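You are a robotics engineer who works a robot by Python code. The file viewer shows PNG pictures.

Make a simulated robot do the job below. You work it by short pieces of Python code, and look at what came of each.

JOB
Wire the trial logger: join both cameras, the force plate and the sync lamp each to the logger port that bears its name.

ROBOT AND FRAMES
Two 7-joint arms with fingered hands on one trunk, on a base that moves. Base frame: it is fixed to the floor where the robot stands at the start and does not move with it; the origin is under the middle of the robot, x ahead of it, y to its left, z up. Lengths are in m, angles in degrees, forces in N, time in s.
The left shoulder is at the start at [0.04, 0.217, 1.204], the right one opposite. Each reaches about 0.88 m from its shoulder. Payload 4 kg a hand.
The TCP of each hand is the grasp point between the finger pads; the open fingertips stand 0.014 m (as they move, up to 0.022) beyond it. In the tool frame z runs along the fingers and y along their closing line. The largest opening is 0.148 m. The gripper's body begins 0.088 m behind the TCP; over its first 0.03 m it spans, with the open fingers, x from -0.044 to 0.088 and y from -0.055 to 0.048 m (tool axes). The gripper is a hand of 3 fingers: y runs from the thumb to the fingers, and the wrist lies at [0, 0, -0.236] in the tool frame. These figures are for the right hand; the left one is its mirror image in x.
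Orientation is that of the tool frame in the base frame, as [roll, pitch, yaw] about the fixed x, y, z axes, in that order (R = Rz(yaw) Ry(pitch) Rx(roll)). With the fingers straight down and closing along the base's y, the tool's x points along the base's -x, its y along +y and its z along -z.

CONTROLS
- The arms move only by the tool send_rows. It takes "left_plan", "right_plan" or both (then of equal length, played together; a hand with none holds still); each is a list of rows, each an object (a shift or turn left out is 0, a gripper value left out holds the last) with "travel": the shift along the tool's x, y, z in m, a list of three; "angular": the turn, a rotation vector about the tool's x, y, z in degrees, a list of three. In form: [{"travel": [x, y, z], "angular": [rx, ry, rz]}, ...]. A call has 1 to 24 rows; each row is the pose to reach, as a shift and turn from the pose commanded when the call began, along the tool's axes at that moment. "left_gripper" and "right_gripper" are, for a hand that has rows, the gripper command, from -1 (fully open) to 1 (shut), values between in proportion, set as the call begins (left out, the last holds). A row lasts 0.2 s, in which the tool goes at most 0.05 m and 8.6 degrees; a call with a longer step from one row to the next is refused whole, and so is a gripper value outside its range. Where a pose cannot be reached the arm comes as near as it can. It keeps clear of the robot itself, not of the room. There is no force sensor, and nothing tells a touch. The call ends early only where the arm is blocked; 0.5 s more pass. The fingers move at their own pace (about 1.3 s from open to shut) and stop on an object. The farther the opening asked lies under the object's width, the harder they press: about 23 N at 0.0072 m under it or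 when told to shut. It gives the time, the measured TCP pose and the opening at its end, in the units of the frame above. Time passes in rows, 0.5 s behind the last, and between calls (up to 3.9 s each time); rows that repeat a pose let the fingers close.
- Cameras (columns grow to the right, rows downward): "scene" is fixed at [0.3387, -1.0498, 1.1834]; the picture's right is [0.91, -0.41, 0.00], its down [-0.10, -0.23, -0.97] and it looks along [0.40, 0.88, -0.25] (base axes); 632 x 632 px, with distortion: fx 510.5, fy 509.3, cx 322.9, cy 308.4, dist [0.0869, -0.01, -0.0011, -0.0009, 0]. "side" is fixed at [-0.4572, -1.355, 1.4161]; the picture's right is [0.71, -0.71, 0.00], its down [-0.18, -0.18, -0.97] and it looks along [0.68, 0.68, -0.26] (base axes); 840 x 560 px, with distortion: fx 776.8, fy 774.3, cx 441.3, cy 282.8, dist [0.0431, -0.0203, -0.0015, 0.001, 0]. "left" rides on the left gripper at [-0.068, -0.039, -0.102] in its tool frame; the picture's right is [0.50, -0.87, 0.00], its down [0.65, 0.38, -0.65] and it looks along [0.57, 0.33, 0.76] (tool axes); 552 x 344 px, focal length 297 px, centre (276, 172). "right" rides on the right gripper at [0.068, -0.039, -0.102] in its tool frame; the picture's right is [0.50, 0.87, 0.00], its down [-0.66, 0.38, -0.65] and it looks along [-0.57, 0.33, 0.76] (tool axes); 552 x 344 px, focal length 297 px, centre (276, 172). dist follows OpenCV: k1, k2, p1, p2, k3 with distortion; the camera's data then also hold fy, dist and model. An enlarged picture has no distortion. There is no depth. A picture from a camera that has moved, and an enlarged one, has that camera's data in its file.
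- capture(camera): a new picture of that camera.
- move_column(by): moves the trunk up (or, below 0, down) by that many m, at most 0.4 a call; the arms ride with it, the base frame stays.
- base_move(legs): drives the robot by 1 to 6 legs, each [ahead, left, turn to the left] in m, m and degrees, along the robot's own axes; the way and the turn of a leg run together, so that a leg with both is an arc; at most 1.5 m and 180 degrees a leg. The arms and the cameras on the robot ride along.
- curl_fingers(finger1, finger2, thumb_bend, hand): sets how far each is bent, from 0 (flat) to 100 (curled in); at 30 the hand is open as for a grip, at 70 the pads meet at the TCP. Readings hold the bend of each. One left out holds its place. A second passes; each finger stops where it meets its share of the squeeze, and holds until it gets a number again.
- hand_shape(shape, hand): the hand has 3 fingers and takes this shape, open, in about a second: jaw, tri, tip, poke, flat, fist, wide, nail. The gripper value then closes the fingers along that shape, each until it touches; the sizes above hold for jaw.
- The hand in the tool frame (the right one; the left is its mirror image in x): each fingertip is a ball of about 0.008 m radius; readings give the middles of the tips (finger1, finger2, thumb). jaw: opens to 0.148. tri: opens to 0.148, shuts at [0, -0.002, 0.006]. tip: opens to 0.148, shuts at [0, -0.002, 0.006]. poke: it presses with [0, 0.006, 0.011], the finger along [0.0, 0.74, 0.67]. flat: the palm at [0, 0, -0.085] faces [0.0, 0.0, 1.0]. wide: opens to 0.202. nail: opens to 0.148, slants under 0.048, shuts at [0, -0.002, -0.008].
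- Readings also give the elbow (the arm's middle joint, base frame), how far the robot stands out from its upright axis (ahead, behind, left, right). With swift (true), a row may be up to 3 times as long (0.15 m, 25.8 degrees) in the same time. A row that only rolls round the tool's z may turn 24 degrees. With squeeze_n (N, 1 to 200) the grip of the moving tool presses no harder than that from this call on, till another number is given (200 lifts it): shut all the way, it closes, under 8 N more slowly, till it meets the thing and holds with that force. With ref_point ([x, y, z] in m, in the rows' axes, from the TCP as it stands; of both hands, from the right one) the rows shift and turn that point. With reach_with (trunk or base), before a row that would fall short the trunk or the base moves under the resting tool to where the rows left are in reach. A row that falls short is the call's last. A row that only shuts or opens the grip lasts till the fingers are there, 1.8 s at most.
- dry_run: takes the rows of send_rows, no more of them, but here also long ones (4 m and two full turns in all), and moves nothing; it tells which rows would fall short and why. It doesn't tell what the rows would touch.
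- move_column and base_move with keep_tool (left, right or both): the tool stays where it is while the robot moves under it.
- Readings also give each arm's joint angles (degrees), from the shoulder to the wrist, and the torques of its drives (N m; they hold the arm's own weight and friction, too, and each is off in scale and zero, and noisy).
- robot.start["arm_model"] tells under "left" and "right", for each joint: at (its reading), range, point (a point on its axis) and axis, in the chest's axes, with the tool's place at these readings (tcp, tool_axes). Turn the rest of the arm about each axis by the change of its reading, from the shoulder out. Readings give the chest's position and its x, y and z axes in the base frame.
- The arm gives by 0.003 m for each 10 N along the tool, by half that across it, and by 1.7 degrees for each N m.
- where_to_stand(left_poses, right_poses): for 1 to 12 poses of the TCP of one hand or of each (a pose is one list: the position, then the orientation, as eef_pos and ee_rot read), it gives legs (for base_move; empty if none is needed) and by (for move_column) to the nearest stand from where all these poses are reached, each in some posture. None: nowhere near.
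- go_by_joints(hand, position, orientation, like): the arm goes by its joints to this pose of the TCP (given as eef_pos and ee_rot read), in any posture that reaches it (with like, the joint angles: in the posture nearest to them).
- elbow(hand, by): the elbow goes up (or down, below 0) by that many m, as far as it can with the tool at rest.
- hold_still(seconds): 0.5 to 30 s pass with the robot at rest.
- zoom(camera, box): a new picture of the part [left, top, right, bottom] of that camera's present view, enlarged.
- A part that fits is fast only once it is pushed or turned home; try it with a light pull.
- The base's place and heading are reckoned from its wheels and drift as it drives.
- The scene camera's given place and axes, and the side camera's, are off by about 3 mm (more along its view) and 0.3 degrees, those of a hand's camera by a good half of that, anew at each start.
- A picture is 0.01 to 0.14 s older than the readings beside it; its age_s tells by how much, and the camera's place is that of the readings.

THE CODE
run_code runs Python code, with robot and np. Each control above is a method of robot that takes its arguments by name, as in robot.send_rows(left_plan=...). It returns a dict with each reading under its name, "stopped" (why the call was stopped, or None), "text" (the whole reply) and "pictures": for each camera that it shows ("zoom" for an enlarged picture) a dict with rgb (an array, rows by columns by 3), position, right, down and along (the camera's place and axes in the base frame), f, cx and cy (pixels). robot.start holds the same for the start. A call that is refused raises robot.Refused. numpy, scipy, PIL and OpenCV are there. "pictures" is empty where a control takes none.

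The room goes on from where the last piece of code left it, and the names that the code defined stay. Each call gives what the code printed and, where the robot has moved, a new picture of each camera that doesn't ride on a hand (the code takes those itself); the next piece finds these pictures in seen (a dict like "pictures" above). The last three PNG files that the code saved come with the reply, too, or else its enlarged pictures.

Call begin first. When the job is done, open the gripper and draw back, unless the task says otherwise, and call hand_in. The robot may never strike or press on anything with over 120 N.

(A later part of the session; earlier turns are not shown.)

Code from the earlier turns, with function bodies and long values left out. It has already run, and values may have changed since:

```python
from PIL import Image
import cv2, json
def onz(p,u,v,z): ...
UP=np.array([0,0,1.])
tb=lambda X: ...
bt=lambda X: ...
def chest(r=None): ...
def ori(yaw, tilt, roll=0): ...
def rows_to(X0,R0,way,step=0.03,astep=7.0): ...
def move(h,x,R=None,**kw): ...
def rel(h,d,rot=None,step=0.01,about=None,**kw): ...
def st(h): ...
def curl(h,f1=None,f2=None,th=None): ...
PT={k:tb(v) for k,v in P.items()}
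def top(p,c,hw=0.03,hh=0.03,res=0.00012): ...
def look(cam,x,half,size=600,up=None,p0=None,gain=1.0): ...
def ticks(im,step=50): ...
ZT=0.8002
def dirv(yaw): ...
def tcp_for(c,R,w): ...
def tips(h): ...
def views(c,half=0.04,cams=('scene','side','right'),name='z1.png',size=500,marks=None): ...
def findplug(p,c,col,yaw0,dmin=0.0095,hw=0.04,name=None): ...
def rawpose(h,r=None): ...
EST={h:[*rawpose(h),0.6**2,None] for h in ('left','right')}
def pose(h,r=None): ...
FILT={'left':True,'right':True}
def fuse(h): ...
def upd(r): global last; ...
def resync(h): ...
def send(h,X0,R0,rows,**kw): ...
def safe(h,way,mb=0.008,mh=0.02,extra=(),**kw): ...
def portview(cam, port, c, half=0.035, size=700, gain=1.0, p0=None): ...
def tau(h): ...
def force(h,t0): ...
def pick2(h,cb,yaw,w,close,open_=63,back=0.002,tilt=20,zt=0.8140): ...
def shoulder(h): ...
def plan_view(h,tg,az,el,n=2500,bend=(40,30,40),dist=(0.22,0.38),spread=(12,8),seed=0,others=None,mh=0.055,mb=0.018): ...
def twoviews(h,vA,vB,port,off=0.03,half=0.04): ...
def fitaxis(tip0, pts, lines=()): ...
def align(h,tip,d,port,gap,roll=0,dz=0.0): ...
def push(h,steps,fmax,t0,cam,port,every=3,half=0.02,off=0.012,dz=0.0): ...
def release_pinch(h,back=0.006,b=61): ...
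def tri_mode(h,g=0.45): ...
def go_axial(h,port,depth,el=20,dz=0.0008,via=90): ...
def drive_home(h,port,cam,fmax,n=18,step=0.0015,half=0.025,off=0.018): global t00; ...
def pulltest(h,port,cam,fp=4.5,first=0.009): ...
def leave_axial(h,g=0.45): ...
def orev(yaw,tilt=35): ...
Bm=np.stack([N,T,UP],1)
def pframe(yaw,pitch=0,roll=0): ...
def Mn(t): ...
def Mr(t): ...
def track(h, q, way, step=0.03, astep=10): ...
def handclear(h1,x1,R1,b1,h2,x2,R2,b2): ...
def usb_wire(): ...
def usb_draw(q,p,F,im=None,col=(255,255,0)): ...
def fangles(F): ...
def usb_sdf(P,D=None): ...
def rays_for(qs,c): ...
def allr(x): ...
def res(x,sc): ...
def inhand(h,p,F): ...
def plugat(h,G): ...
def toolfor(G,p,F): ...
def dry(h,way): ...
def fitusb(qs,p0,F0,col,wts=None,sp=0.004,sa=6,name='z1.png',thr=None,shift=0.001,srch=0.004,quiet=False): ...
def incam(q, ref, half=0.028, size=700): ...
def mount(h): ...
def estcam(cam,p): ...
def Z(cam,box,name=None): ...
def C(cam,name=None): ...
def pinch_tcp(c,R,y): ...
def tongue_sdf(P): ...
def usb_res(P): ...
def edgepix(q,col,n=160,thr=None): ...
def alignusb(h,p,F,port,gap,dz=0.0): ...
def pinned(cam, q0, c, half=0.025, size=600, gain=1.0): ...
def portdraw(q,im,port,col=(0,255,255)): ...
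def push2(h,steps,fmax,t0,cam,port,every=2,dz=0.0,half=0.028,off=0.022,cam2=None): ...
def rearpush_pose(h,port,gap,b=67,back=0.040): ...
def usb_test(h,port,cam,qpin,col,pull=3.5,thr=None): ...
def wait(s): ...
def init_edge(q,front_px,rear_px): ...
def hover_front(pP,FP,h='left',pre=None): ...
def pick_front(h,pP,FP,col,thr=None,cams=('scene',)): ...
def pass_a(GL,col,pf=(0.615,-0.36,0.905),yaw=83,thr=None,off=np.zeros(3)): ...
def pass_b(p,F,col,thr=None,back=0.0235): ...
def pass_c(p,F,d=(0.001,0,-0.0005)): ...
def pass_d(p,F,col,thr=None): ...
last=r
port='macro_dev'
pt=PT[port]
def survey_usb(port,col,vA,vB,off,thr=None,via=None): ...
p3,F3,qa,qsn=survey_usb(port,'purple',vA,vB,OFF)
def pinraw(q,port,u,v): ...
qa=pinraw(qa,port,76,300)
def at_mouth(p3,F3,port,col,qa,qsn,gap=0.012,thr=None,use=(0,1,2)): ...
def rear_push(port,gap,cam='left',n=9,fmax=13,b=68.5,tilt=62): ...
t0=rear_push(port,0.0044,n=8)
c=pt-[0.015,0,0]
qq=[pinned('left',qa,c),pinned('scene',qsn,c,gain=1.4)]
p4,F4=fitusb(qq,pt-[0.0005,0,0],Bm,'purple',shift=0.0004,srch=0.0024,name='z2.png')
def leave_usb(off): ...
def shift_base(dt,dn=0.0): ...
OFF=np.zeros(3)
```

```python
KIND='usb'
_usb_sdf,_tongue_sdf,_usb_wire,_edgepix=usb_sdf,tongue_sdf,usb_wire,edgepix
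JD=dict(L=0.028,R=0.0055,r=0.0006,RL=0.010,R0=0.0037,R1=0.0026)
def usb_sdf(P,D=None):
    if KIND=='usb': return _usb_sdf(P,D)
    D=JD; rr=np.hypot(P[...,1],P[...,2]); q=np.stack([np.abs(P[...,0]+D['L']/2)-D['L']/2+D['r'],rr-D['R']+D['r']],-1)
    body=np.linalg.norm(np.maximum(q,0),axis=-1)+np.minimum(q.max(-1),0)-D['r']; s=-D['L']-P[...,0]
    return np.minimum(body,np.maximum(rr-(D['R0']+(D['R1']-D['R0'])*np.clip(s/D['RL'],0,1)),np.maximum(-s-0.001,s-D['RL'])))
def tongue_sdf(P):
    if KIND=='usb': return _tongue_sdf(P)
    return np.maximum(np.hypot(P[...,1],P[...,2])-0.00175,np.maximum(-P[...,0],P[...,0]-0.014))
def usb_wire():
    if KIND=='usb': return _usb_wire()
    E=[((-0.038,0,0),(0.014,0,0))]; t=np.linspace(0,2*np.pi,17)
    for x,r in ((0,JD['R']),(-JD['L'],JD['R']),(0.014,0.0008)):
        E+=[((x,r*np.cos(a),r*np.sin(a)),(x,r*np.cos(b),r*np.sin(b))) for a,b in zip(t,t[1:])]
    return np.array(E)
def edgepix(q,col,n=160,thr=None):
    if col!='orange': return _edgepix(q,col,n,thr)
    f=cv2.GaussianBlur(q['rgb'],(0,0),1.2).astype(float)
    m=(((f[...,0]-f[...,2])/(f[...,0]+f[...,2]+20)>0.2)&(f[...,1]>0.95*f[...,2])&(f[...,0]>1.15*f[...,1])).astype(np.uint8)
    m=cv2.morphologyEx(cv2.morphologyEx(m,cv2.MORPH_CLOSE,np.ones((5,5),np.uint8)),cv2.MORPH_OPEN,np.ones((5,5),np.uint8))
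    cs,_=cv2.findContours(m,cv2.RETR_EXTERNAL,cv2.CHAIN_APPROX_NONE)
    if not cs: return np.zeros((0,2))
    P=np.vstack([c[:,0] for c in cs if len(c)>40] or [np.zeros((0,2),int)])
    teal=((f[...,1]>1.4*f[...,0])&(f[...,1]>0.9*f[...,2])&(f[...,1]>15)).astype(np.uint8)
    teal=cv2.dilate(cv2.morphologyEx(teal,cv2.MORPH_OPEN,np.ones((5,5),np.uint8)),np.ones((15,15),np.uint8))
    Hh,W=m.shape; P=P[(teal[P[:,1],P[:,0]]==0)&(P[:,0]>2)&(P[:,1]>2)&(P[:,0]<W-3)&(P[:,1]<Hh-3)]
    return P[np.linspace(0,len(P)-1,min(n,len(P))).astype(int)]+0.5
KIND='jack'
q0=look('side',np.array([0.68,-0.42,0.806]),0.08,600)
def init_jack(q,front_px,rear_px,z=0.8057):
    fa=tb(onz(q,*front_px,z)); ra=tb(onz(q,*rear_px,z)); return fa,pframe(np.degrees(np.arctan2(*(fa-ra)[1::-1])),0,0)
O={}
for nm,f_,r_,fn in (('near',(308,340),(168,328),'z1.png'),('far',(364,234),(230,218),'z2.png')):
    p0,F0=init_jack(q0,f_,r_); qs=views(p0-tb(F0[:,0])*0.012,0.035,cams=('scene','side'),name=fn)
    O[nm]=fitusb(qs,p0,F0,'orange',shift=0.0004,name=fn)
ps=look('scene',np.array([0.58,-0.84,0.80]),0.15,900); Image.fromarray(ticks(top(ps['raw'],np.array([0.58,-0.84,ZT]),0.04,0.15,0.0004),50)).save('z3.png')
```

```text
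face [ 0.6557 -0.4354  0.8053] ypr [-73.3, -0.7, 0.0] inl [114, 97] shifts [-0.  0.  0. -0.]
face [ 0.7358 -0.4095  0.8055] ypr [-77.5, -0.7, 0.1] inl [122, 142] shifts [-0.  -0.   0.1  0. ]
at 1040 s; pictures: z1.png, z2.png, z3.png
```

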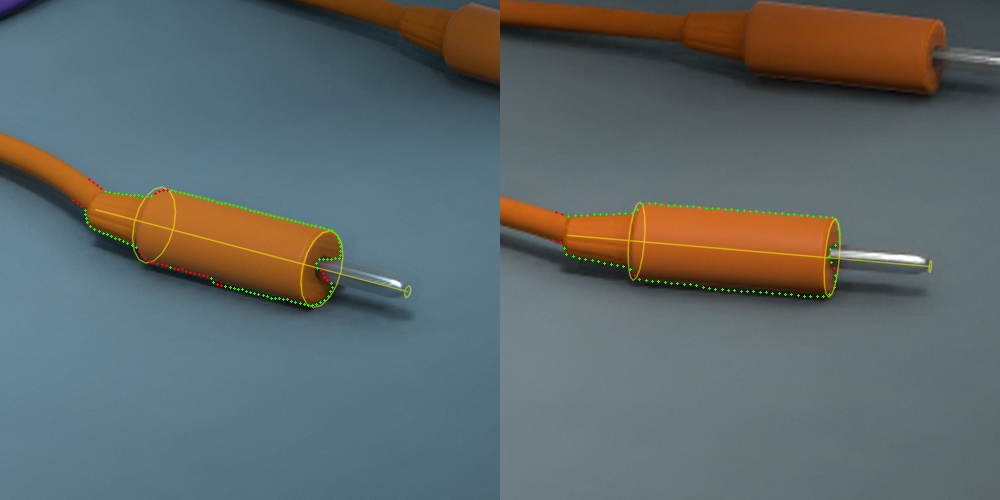

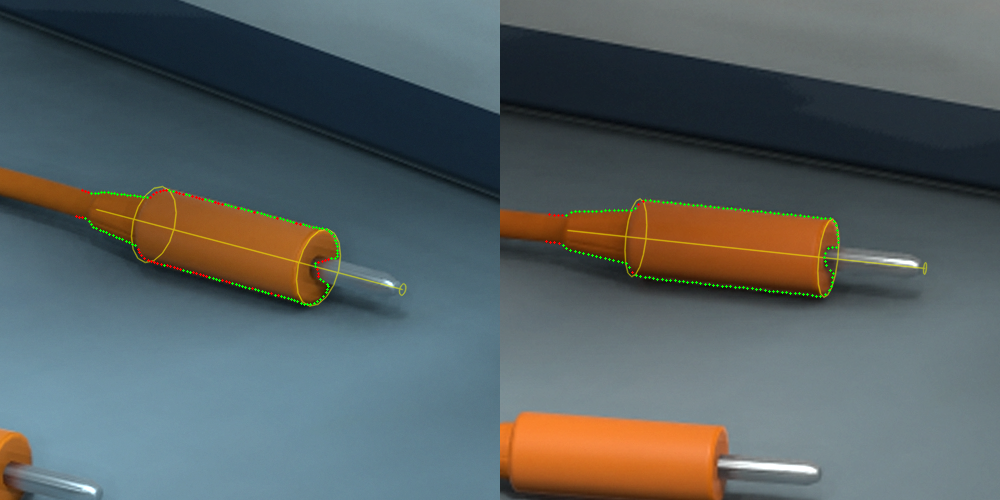

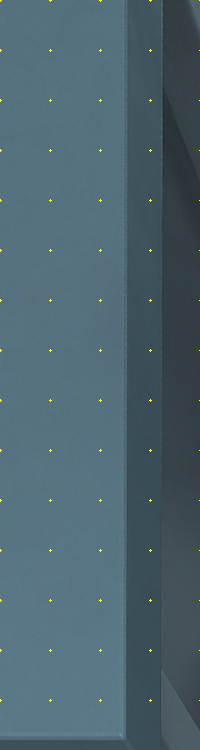

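```python
EDGE=-0.8504
pO,FO=O['near']; h='right'; yw=-70; R=ori(yw,20); cb=pO-0.016*dirv(-73.3); x=tcp_for(cb,R,0.008); x[2]=0.814
curl(h,62.5,62.5); safe(h,[(x+[0,0,0.06],R),(x+[0,0,0.018],R)],step=0.02); st(h)
qs=views(cb+[0,0,0.008],0.035,cams=('scene','side','right'),name='z2.png',marks=tips(h)[:2])
p_,F_=fitusb([qs[2]],pO,FO,'orange',shift=0.003,sp=0.0002,sa=1)
```

```text
right tb [ 0.6482 -0.4116  0.832 ] yaw -69.8 tilt 20.2 roll -0.3 q [95, -10, -131, 66, 125, -83, 167] bend [62.0, 62.0, 100.0] tips [[0.0189, 0.011, 0.0063], [-0.0202, 0.0124, 0.0062], [0.0002, 0.0282, -0.0376]]
face [ 0.6557 -0.4353  0.8055] ypr [-73.8, 0.4, 0.0] inl [125] shifts [-1.6 -2.1]
at 1044 s; pictures: scene, side, z2.png, z1.png
```

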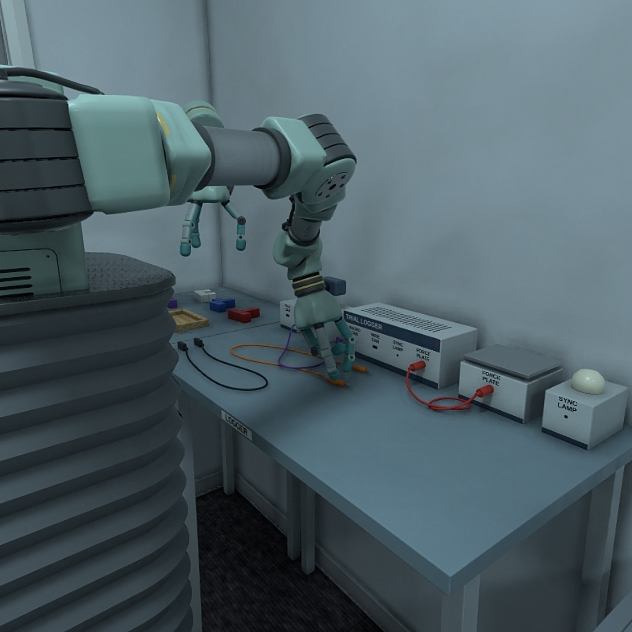

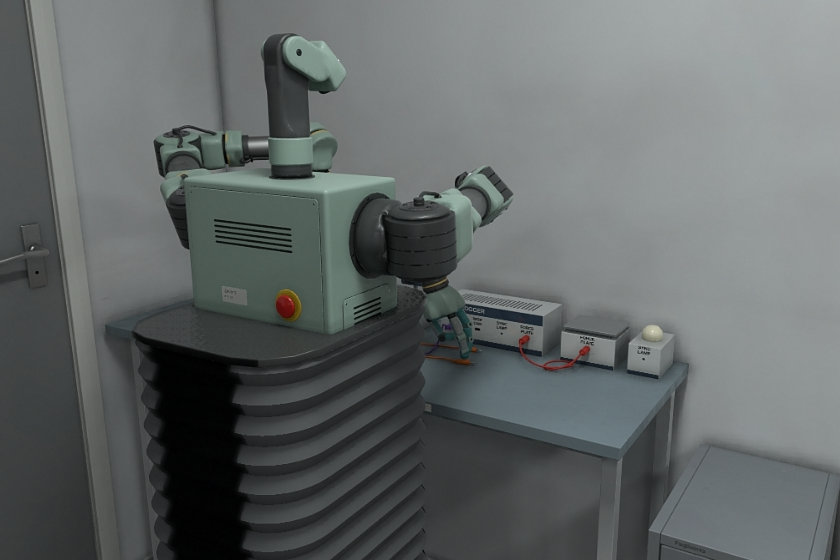

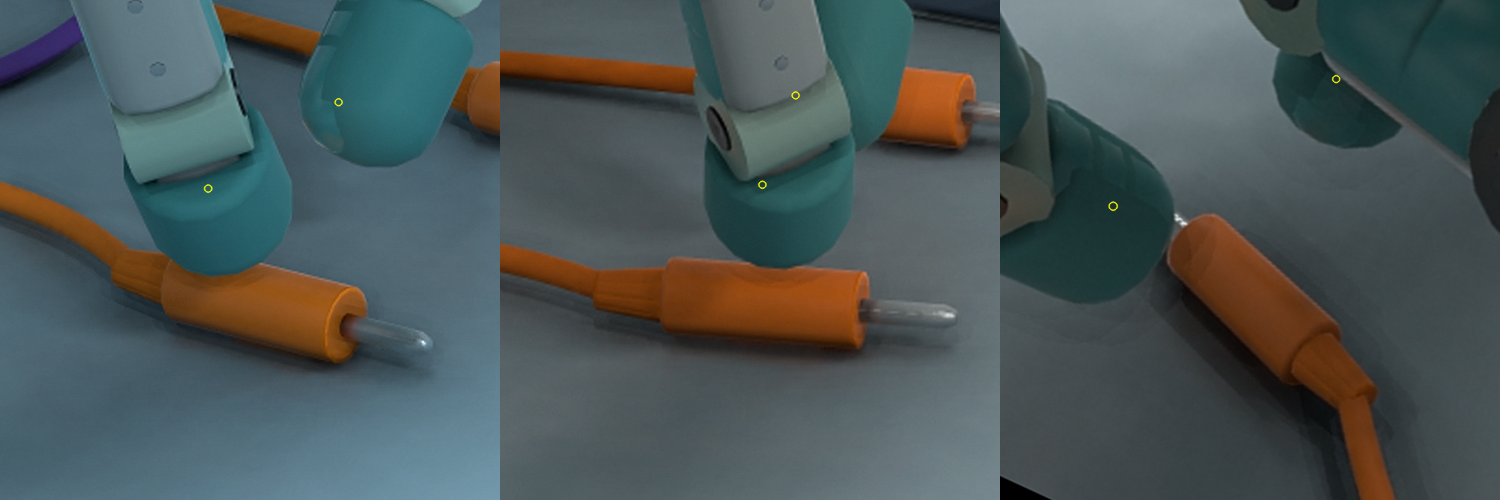

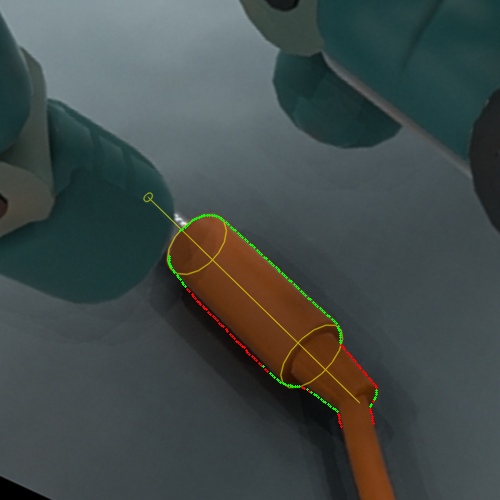

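```python
q=qs[2]; s=tb(q['right']*(-0.0016)+q['down']*(-0.0021)); al=tb(q['along']); d1=s-al*s[2]/al[2]; print(d1*1000)
ODO=np.zeros(3); _rawpose=rawpose
def rawpose(h,r=None):
    X,R=_rawpose(h,r); return X+bt(ODO),R
def add_odo(d):
    global ODO
    ODO=ODO+d
    for h_ in EST:
        EST[h_][0]=EST[h_][0]+bt(d)
        if EST[h_][3] is not None: EST[h_][3]=EST[h_][3]+bt(d)
add_odo(np.array([d1[0]*0.7,-0.0023,0])); print(ODO)
move(h,x+[0,0,0.004],R,step=0.005); move(h,x,R,step=0.003); FILT[h]=False; t_=tau(h)
a=views(cb+[0,0,0.004],0.03,cams=('scene','side','right'),name='z2.png',marks=tips(h)[:2])
curl(h,68.5,68.5); wait(1.0); print(last[h+'_bend'],last[h+'_fingertips'][:2],force(h,t_),tips(h)[:2],tb(rawpose(h)[0]))
qs=views(cb+[0,0,0.004],0.03,cams=('scene','side','right'),name='z1.png',marks=tips(h)[:2])
```

```text
[ 0.4278 -3.4344  0.    ]
[ 0.0003 -0.0023  0.    ]
[65.0, 71.0, 100.0] [[0.0135, 0.0101, 0.0057], [-0.0048, 0.0047, 0.006]] [ 0.1  0.9 -0.3] [[ 0.6643 -0.4182  0.8123]
 [ 0.6454 -0.4198  0.8102]] [ 0.6468 -0.412   0.8151]
at 1048 s; pictures: scene, side, z2.png, z1.png
```

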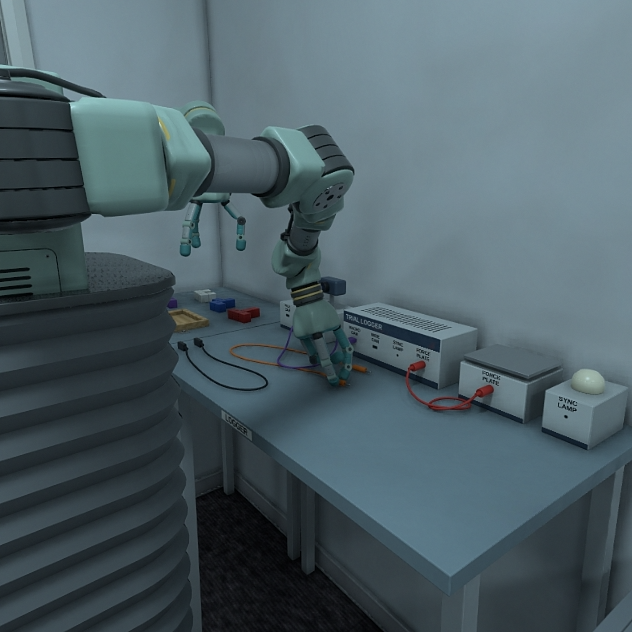

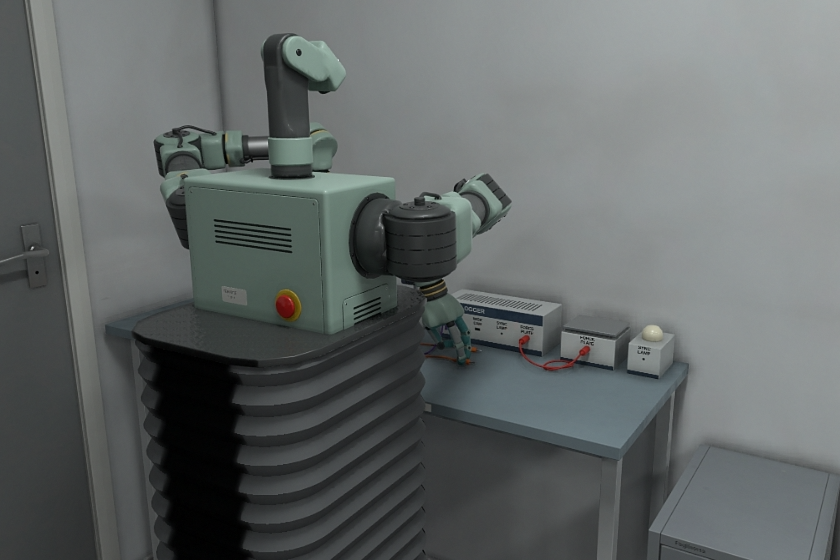

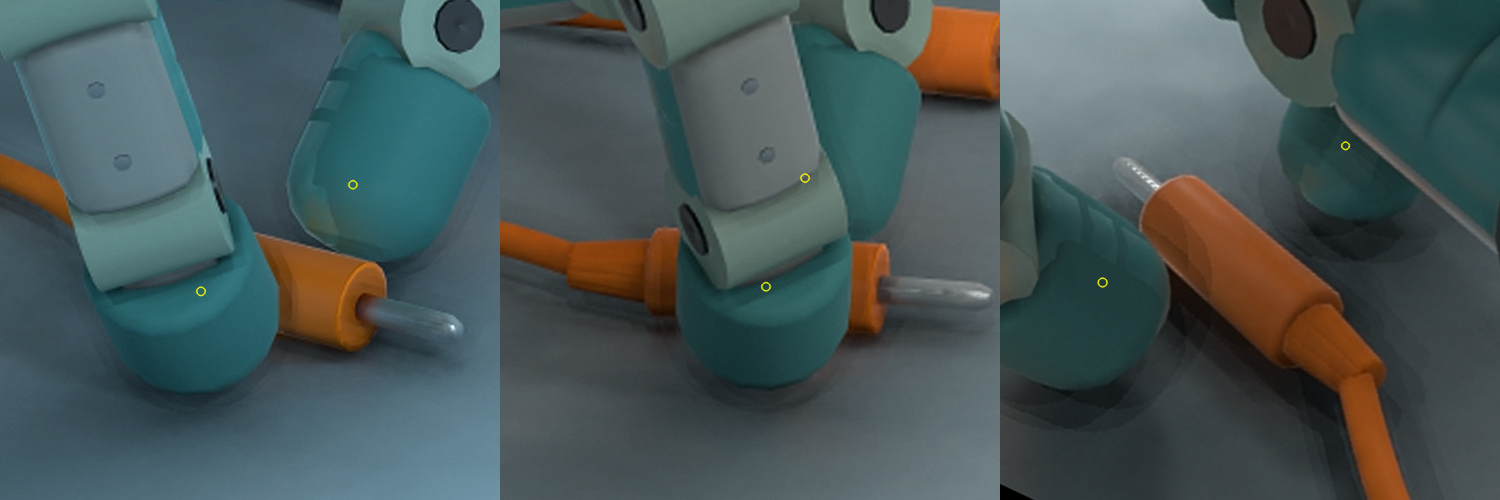

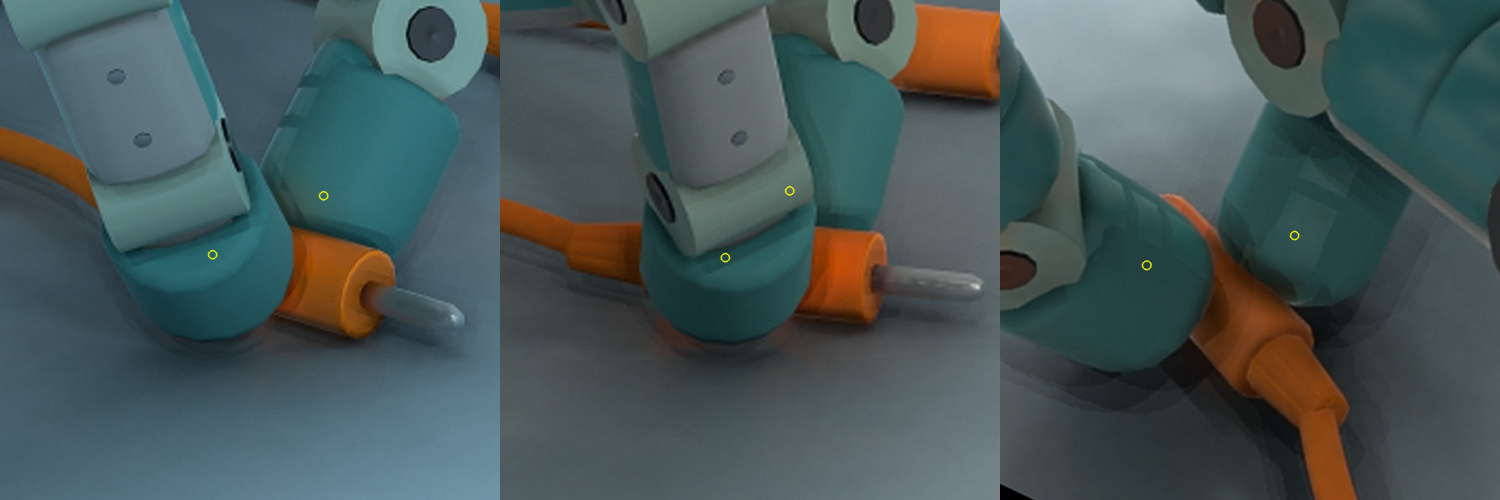

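```python
for i in range(3):
    wait(0.5); print(last[h+'_bend'],last[h+'_fingertips'][:2])
rel(h,[0,0,-0.0007]); print(force(h,t_))
d=0.03*dirv(-85); rel(h,d,rot=[0,0,5],step=0.006); print(last[h+'_bend'],last[h+'_fingertips'][:2],force(h,t_),tb(rawpose(h)[0]))
qs=views(cb+d+[0,0,0.004],0.04,cams=('scene','side','right'),name='z1.png')
```

```text
[65.0, 71.0, 100.0] [[0.0135, 0.0101, 0.0057], [-0.0048, 0.0047, 0.006]]
[65.0, 71.0, 100.0] [[0.0135, 0.0101, 0.0057], [-0.0048, 0.0047, 0.006]]
[65.0, 71.0, 100.0] [[0.0135, 0.0101, 0.0057], [-0.0048, 0.0047, 0.006]]
[-0.   0.6  1.2]
[65.0, 71.0, 100.0] [[0.0137, 0.0109, 0.0044], [-0.0039, 0.0035, 0.0039]] [ 1.4  0.7 -1.8] [ 0.6499 -0.441   0.8144]
at 1052 s; pictures: scene, side, z1.png
```

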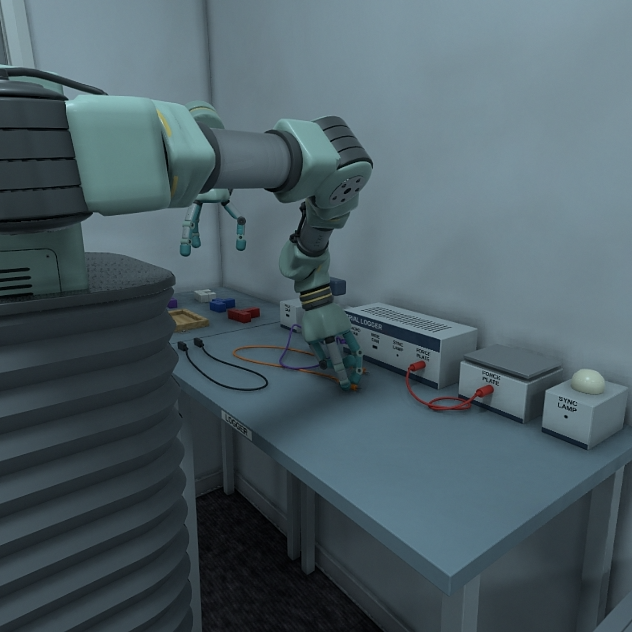

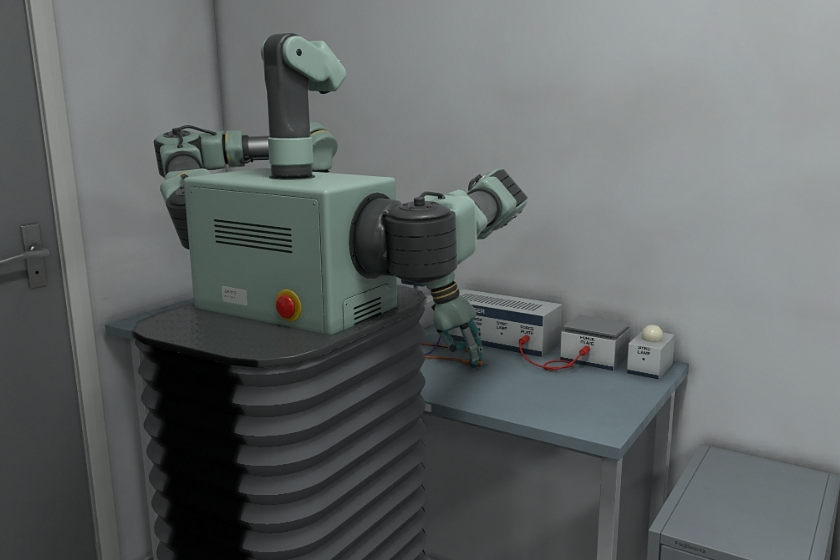

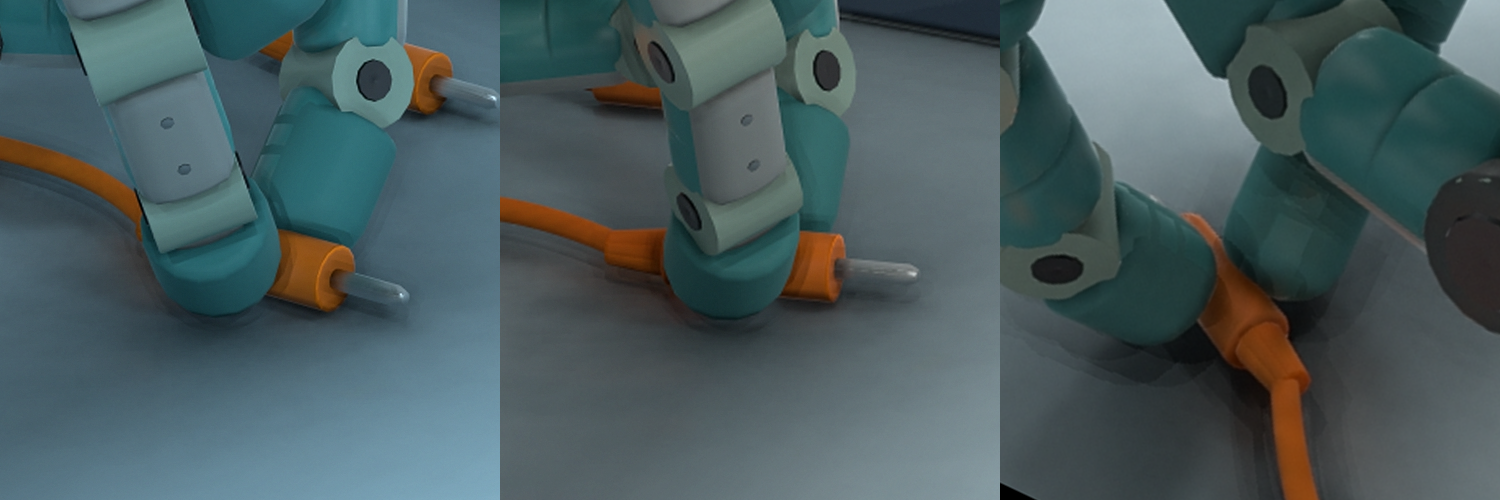

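```python
def drag(h,way,step=0.012):
    X0,R0=pose(h); z=tb(X0)[2]
    return send(h,X0,R0,rows_to(X0,R0,[(bt([a,b,z]),ori(y,20)) for a,b,y in way],step,4))
drag(h,[(0.635,-0.50,-65),(0.60,-0.58,-62)]); print(last[h+'_bend'],last[h+'_fingertips'][:2],tb(rawpose(h)[0]))
qs=views(tips(h)[:2].mean(0),0.04,cams=('scene','side','right'),name='z1.png')
```

```text
[70.0, 66.0, 100.0] [[0.006, 0.0051, 0.0058], [-0.0132, 0.0074, 0.007]] [ 0.599  -0.5805  0.814 ]
at 1056 s; pictures: scene, side, z1.png
```

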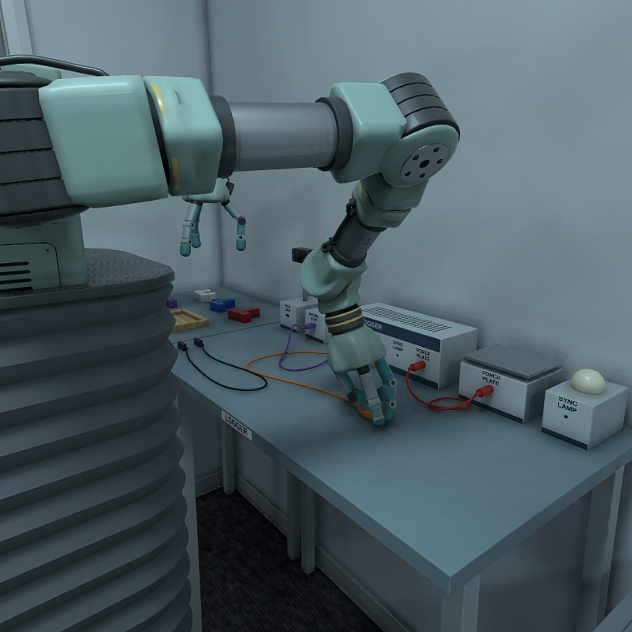

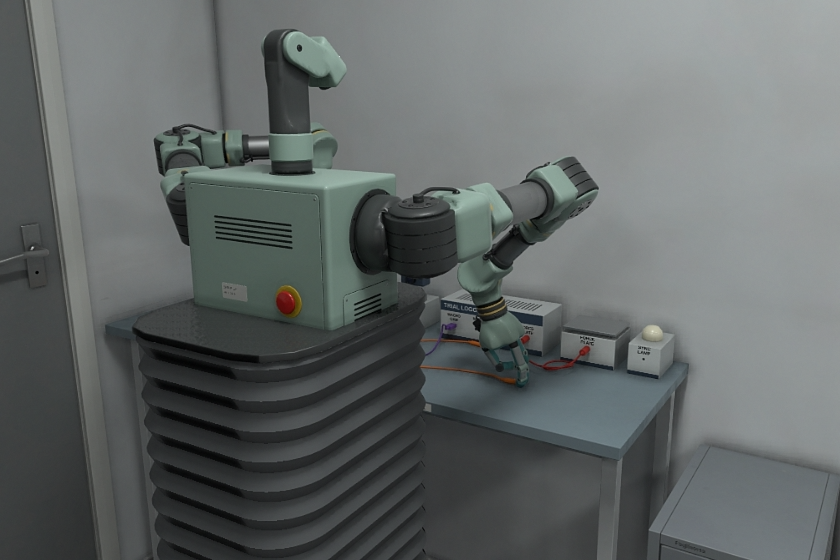

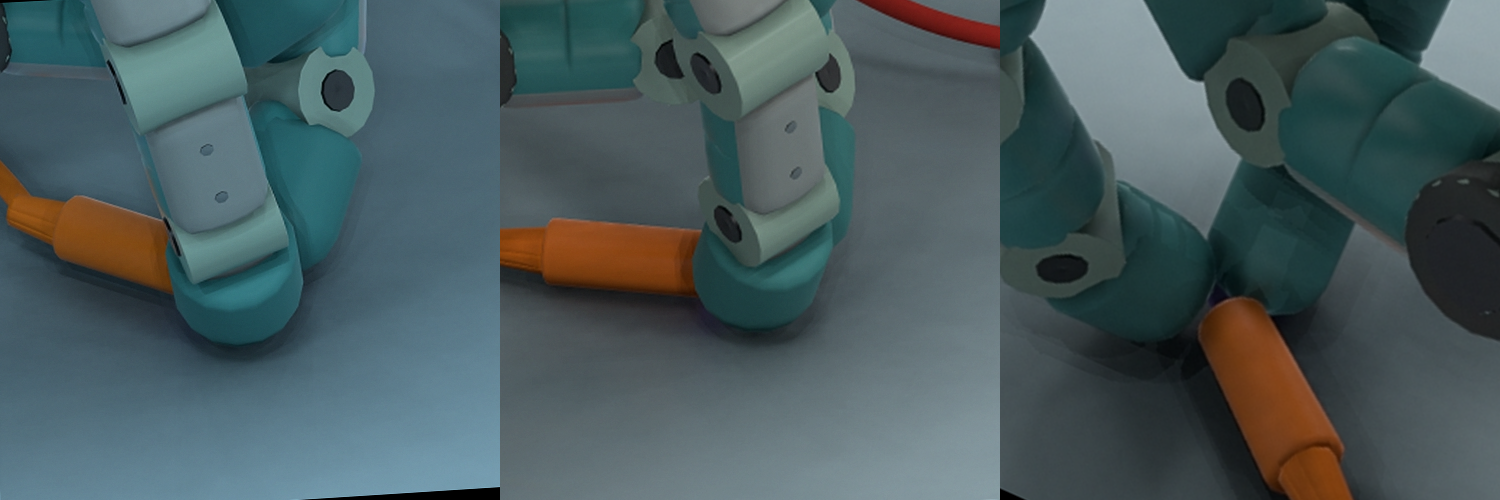

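```python
curl(h,61,61); FILT[h]=True; rel(h,[0,0,0.02],step=0.01)
qs=views(np.array([0.595,-0.565,0.806]),0.04,cams=('scene','side','right'),name='z2.png')
def findjack(qs,c,yaw0,name='z1.png'):
    x,y,v=findplug(qs[1]['raw'],np.r_[c[:2],0.8057],'orange',yaw0,0.0085); print(x,y)
    return fitusb(qs,np.r_[(x+0.014*dirv(y))[:2],0.8057],pframe(y),'orange',shift=0.0007,name=name)
pO,FO=findjack(qs,np.array([0.595,-0.565,0.806]),-72)
```

```text
plug [ 0.6007 -0.5533  0.8057] yaw -91.5 width 26.3 len 48.1
[ 0.6007 -0.5533  0.8057] -91.5
face [ 0.6012 -0.5699  0.8052] ypr [-91.6, -0.2, 0.0] inl [93, 188, 181] shifts [-0.1 -0.2 -0.4 -0.2 -0.6  0.4]
at 1059 s; pictures: scene, side, z2.png, z1.png
```

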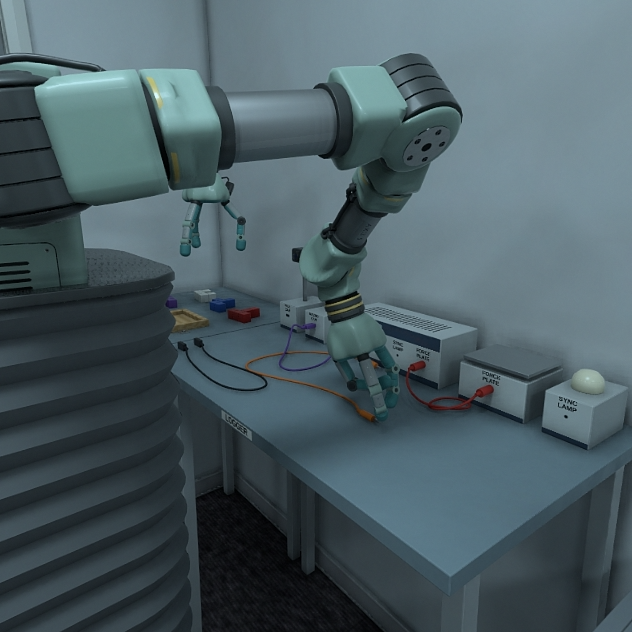

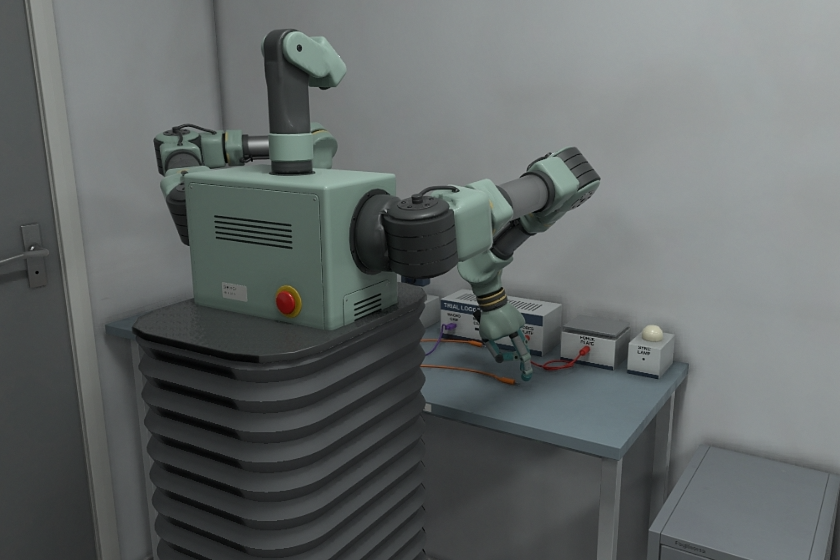

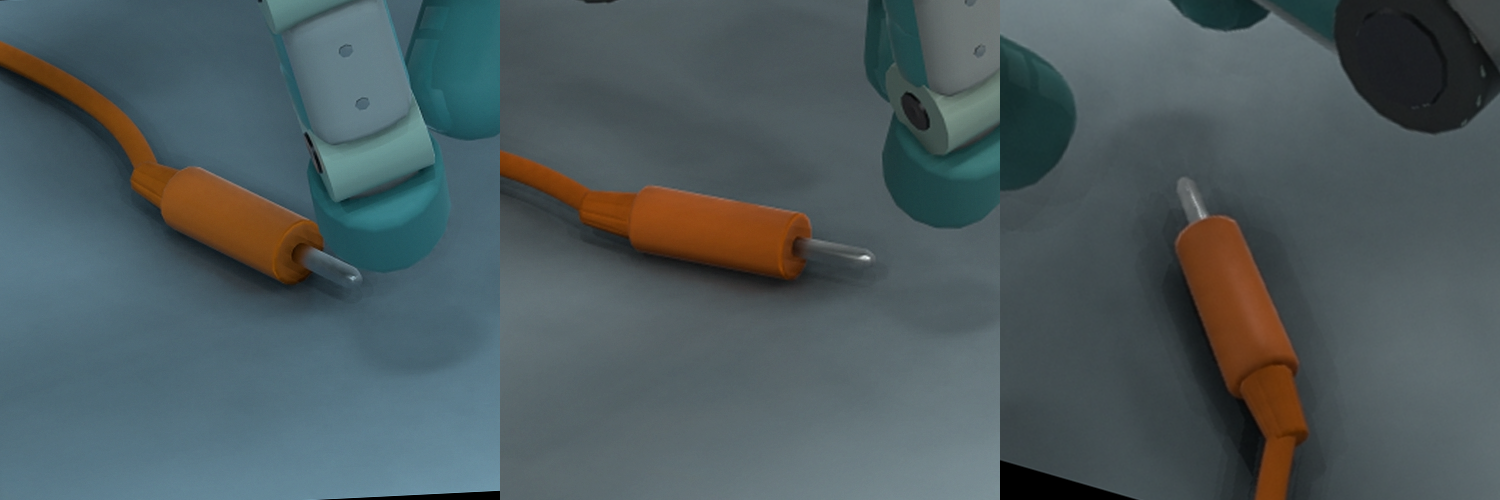

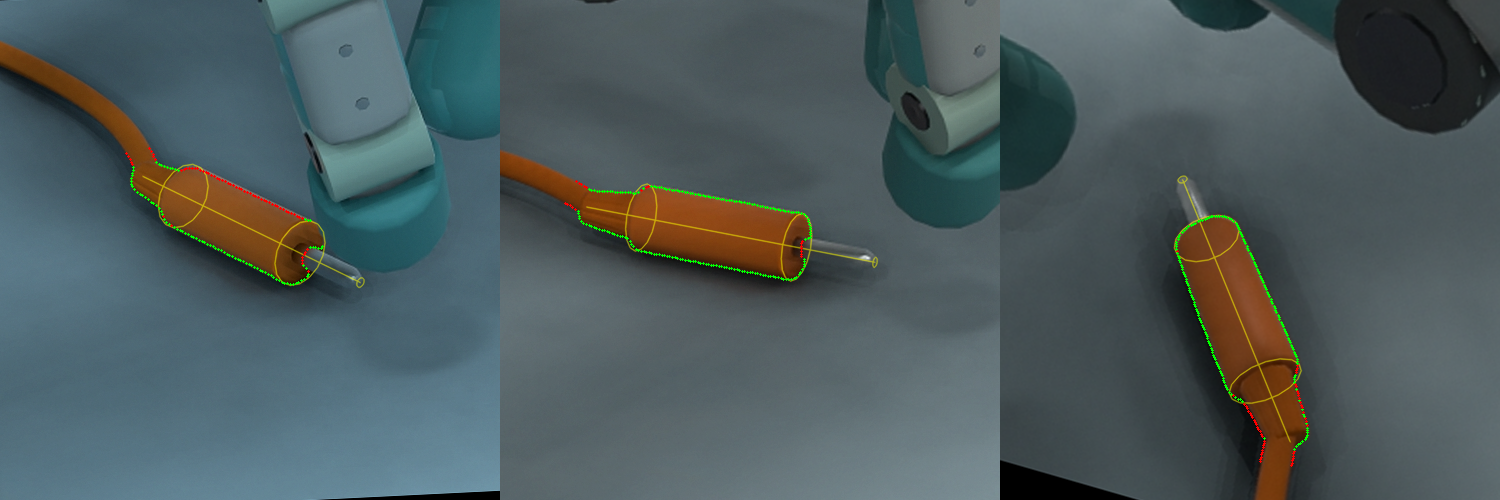

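```python
yw=-91.6; R=orev(yw,35); c=pO-0.036*dirv(yw); c[2]=0.8108; x=pinch_tcp(c,R,0.006)
X0=tb(pose(h)[0])
safe(h,[(X0+[0,0,0.06],pose(h)[1]),(x+[0,-0.02,0.08],ori(10,0)),(x+[0,0,0.05],R)]); curl(h,68,68); wait(0.8)
move(h,x+[0,0,0.015],R,step=0.012); move(h,x+[0,0,0.003],R,step=0.004); move(h,x,R,step=0.003); FILT[h]=False; st(h); print(tips(h)[:2])
a=views(c+0.015*dirv(yw),0.04,cams=('scene','side','right'),name='z2.png')
rel(h,0.05*dirv(yw),step=0.008); print(last[h+'_bend'],tips(h)[:2],tb(rawpose(h)[0]))
qs=views(c+0.065*dirv(yw),0.04,cams=('scene','side','right'),name='z1.png')
```

```text
right tb [ 0.602  -0.5353  0.8189] yaw 88.4 tilt -35.0 roll -0.0 q [86, 3, -121, 77, 122, -113, 26] bend [68.0, 68.0, 100.0] tips [[0.0102, 0.006, 0.0057], [-0.0099, 0.0063, 0.006], [0.0, 0.0273, -0.0402]]
[[ 0.5918 -0.5333  0.8108]
 [ 0.6119 -0.5338  0.8104]]
[68.0, 68.0, 100.0] [[ 0.5904 -0.5833  0.8108]
 [ 0.6108 -0.584   0.8116]] [ 0.6011 -0.586   0.8177]
at 1074 s; pictures: scene, side, z2.png, z1.png
```

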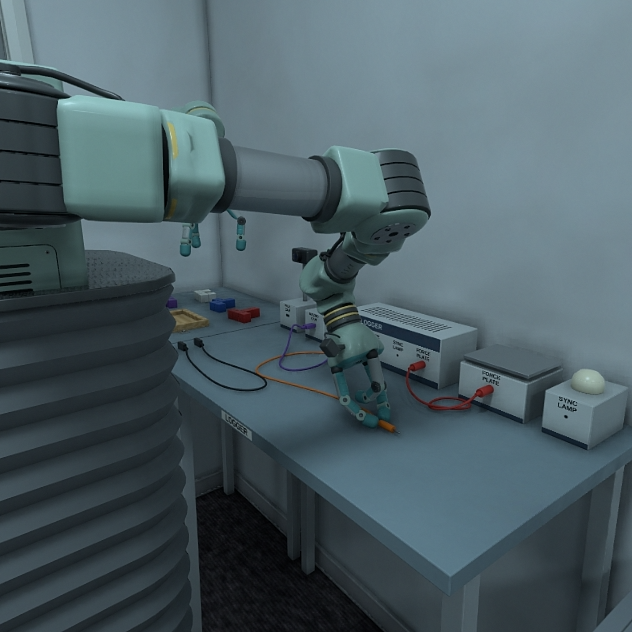

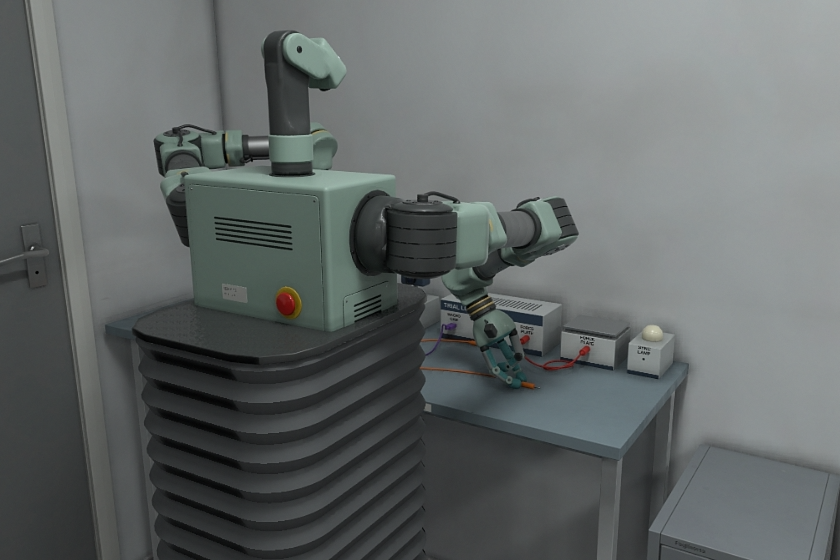

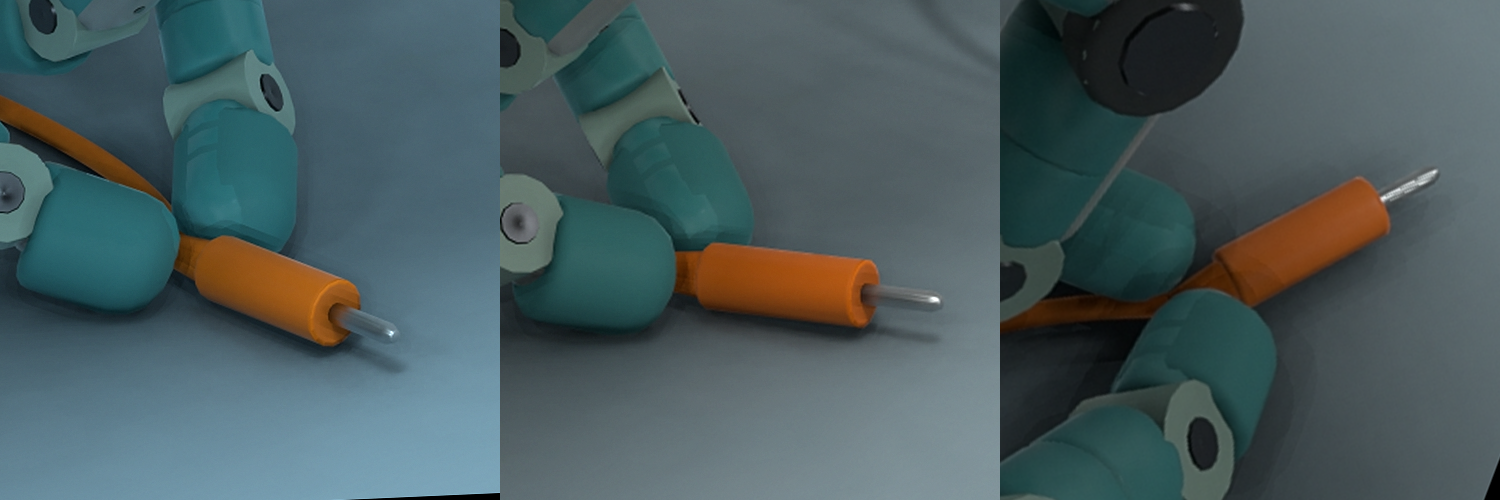

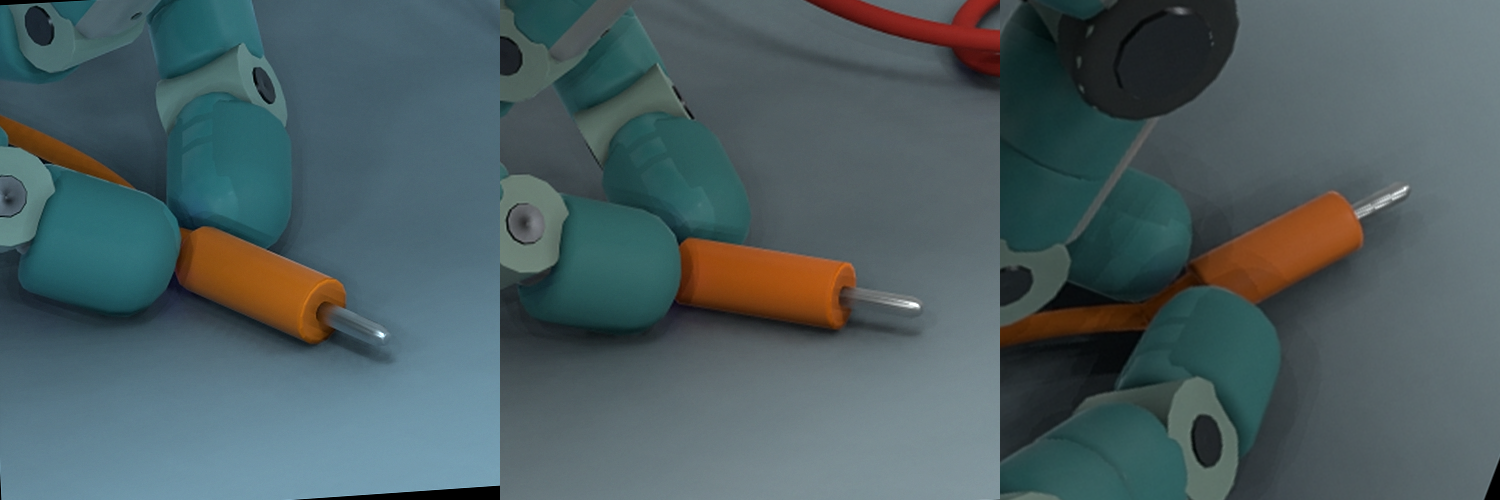

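```python
def dragtips(h,way,step=0.01,z=0.8112,y=0.006,tilt=35):
    X0,R0=pose(h)
    return send(h,X0,R0,rows_to(X0,R0,[(bt(pinch_tcp([a,b,z],orev(w,tilt),y)),orev(w,tilt)) for a,b,w in way],step,3))
dragtips(h,[(0.592,-0.62,-102),(0.565,-0.69,-108)],z=0.811); print(last[h+'_bend'],tips(h)[:2],tb(rawpose(h)[0]-pose(h)[0])*1000)
qs=views(tips(h)[:2].mean(0)+0.015*dirv(-105),0.04,cams=('scene','side','right'),name='z1.png')
```

```text
[68.0, 68.0, 100.0] [[ 0.5541 -0.6866  0.811 ]
 [ 0.5737 -0.6926  0.8108]] [-0.1707 -0.1824  0.5436]
at 1077 s; pictures: scene, side, z1.png
```

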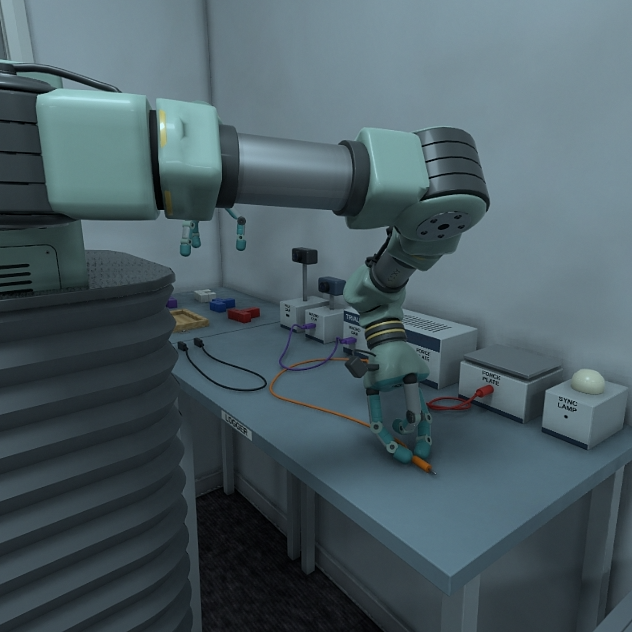

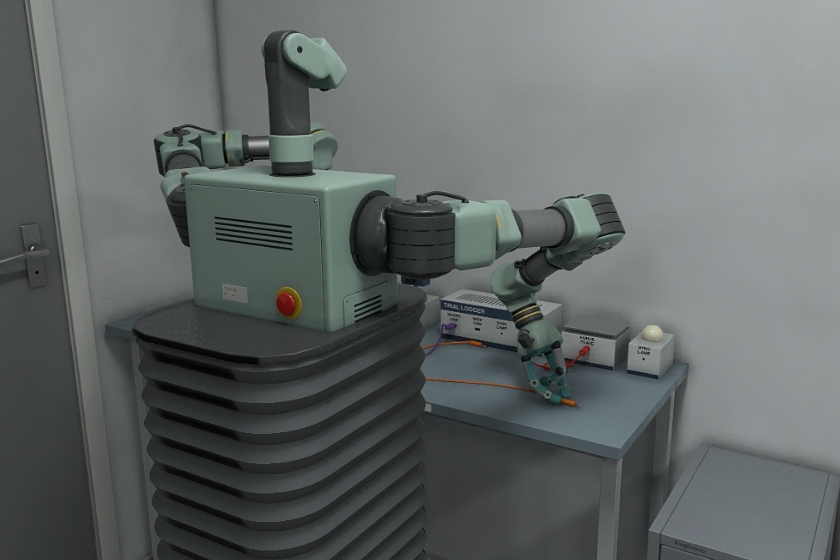

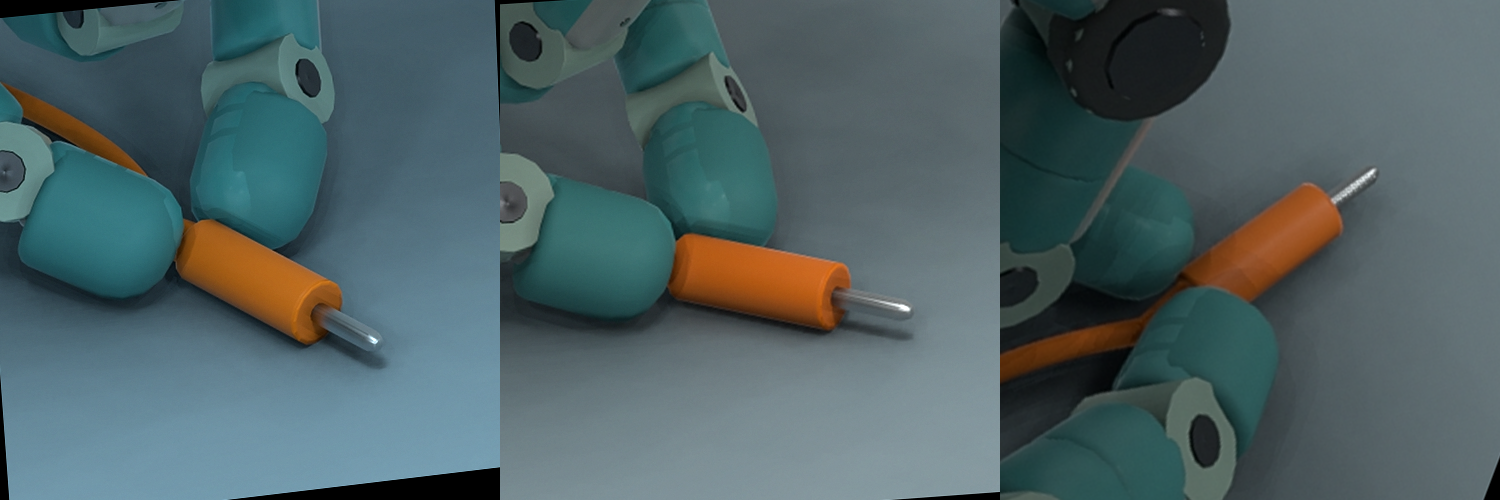

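```python
dragtips(h,[(0.553,-0.73,-100),(0.552,-0.76,-82),(0.560,-0.785,-60),(0.576,-0.803,-38),(0.597,-0.813,-18)],z=0.811,step=0.008); st(h)
c=tips(h)[:2].mean(0)
qs=views(c+0.015*dirv(-18),0.05,cams=('scene','side','right'),name='z1.png')
```

```text
right tb [ 0.5984 -0.8135  0.8194] yaw 162.0 tilt -35.0 roll 0.0 q [86, 65, -123, 117, 47, -67, -63] bend [67.0, 67.0, 100.0] tips [[0.0121, 0.0051, 0.0058], [-0.0101, 0.0098, 0.006], [-0.0001, 0.0269, -0.0416]]
at 1086 s; pictures: scene, side, z1.png
```

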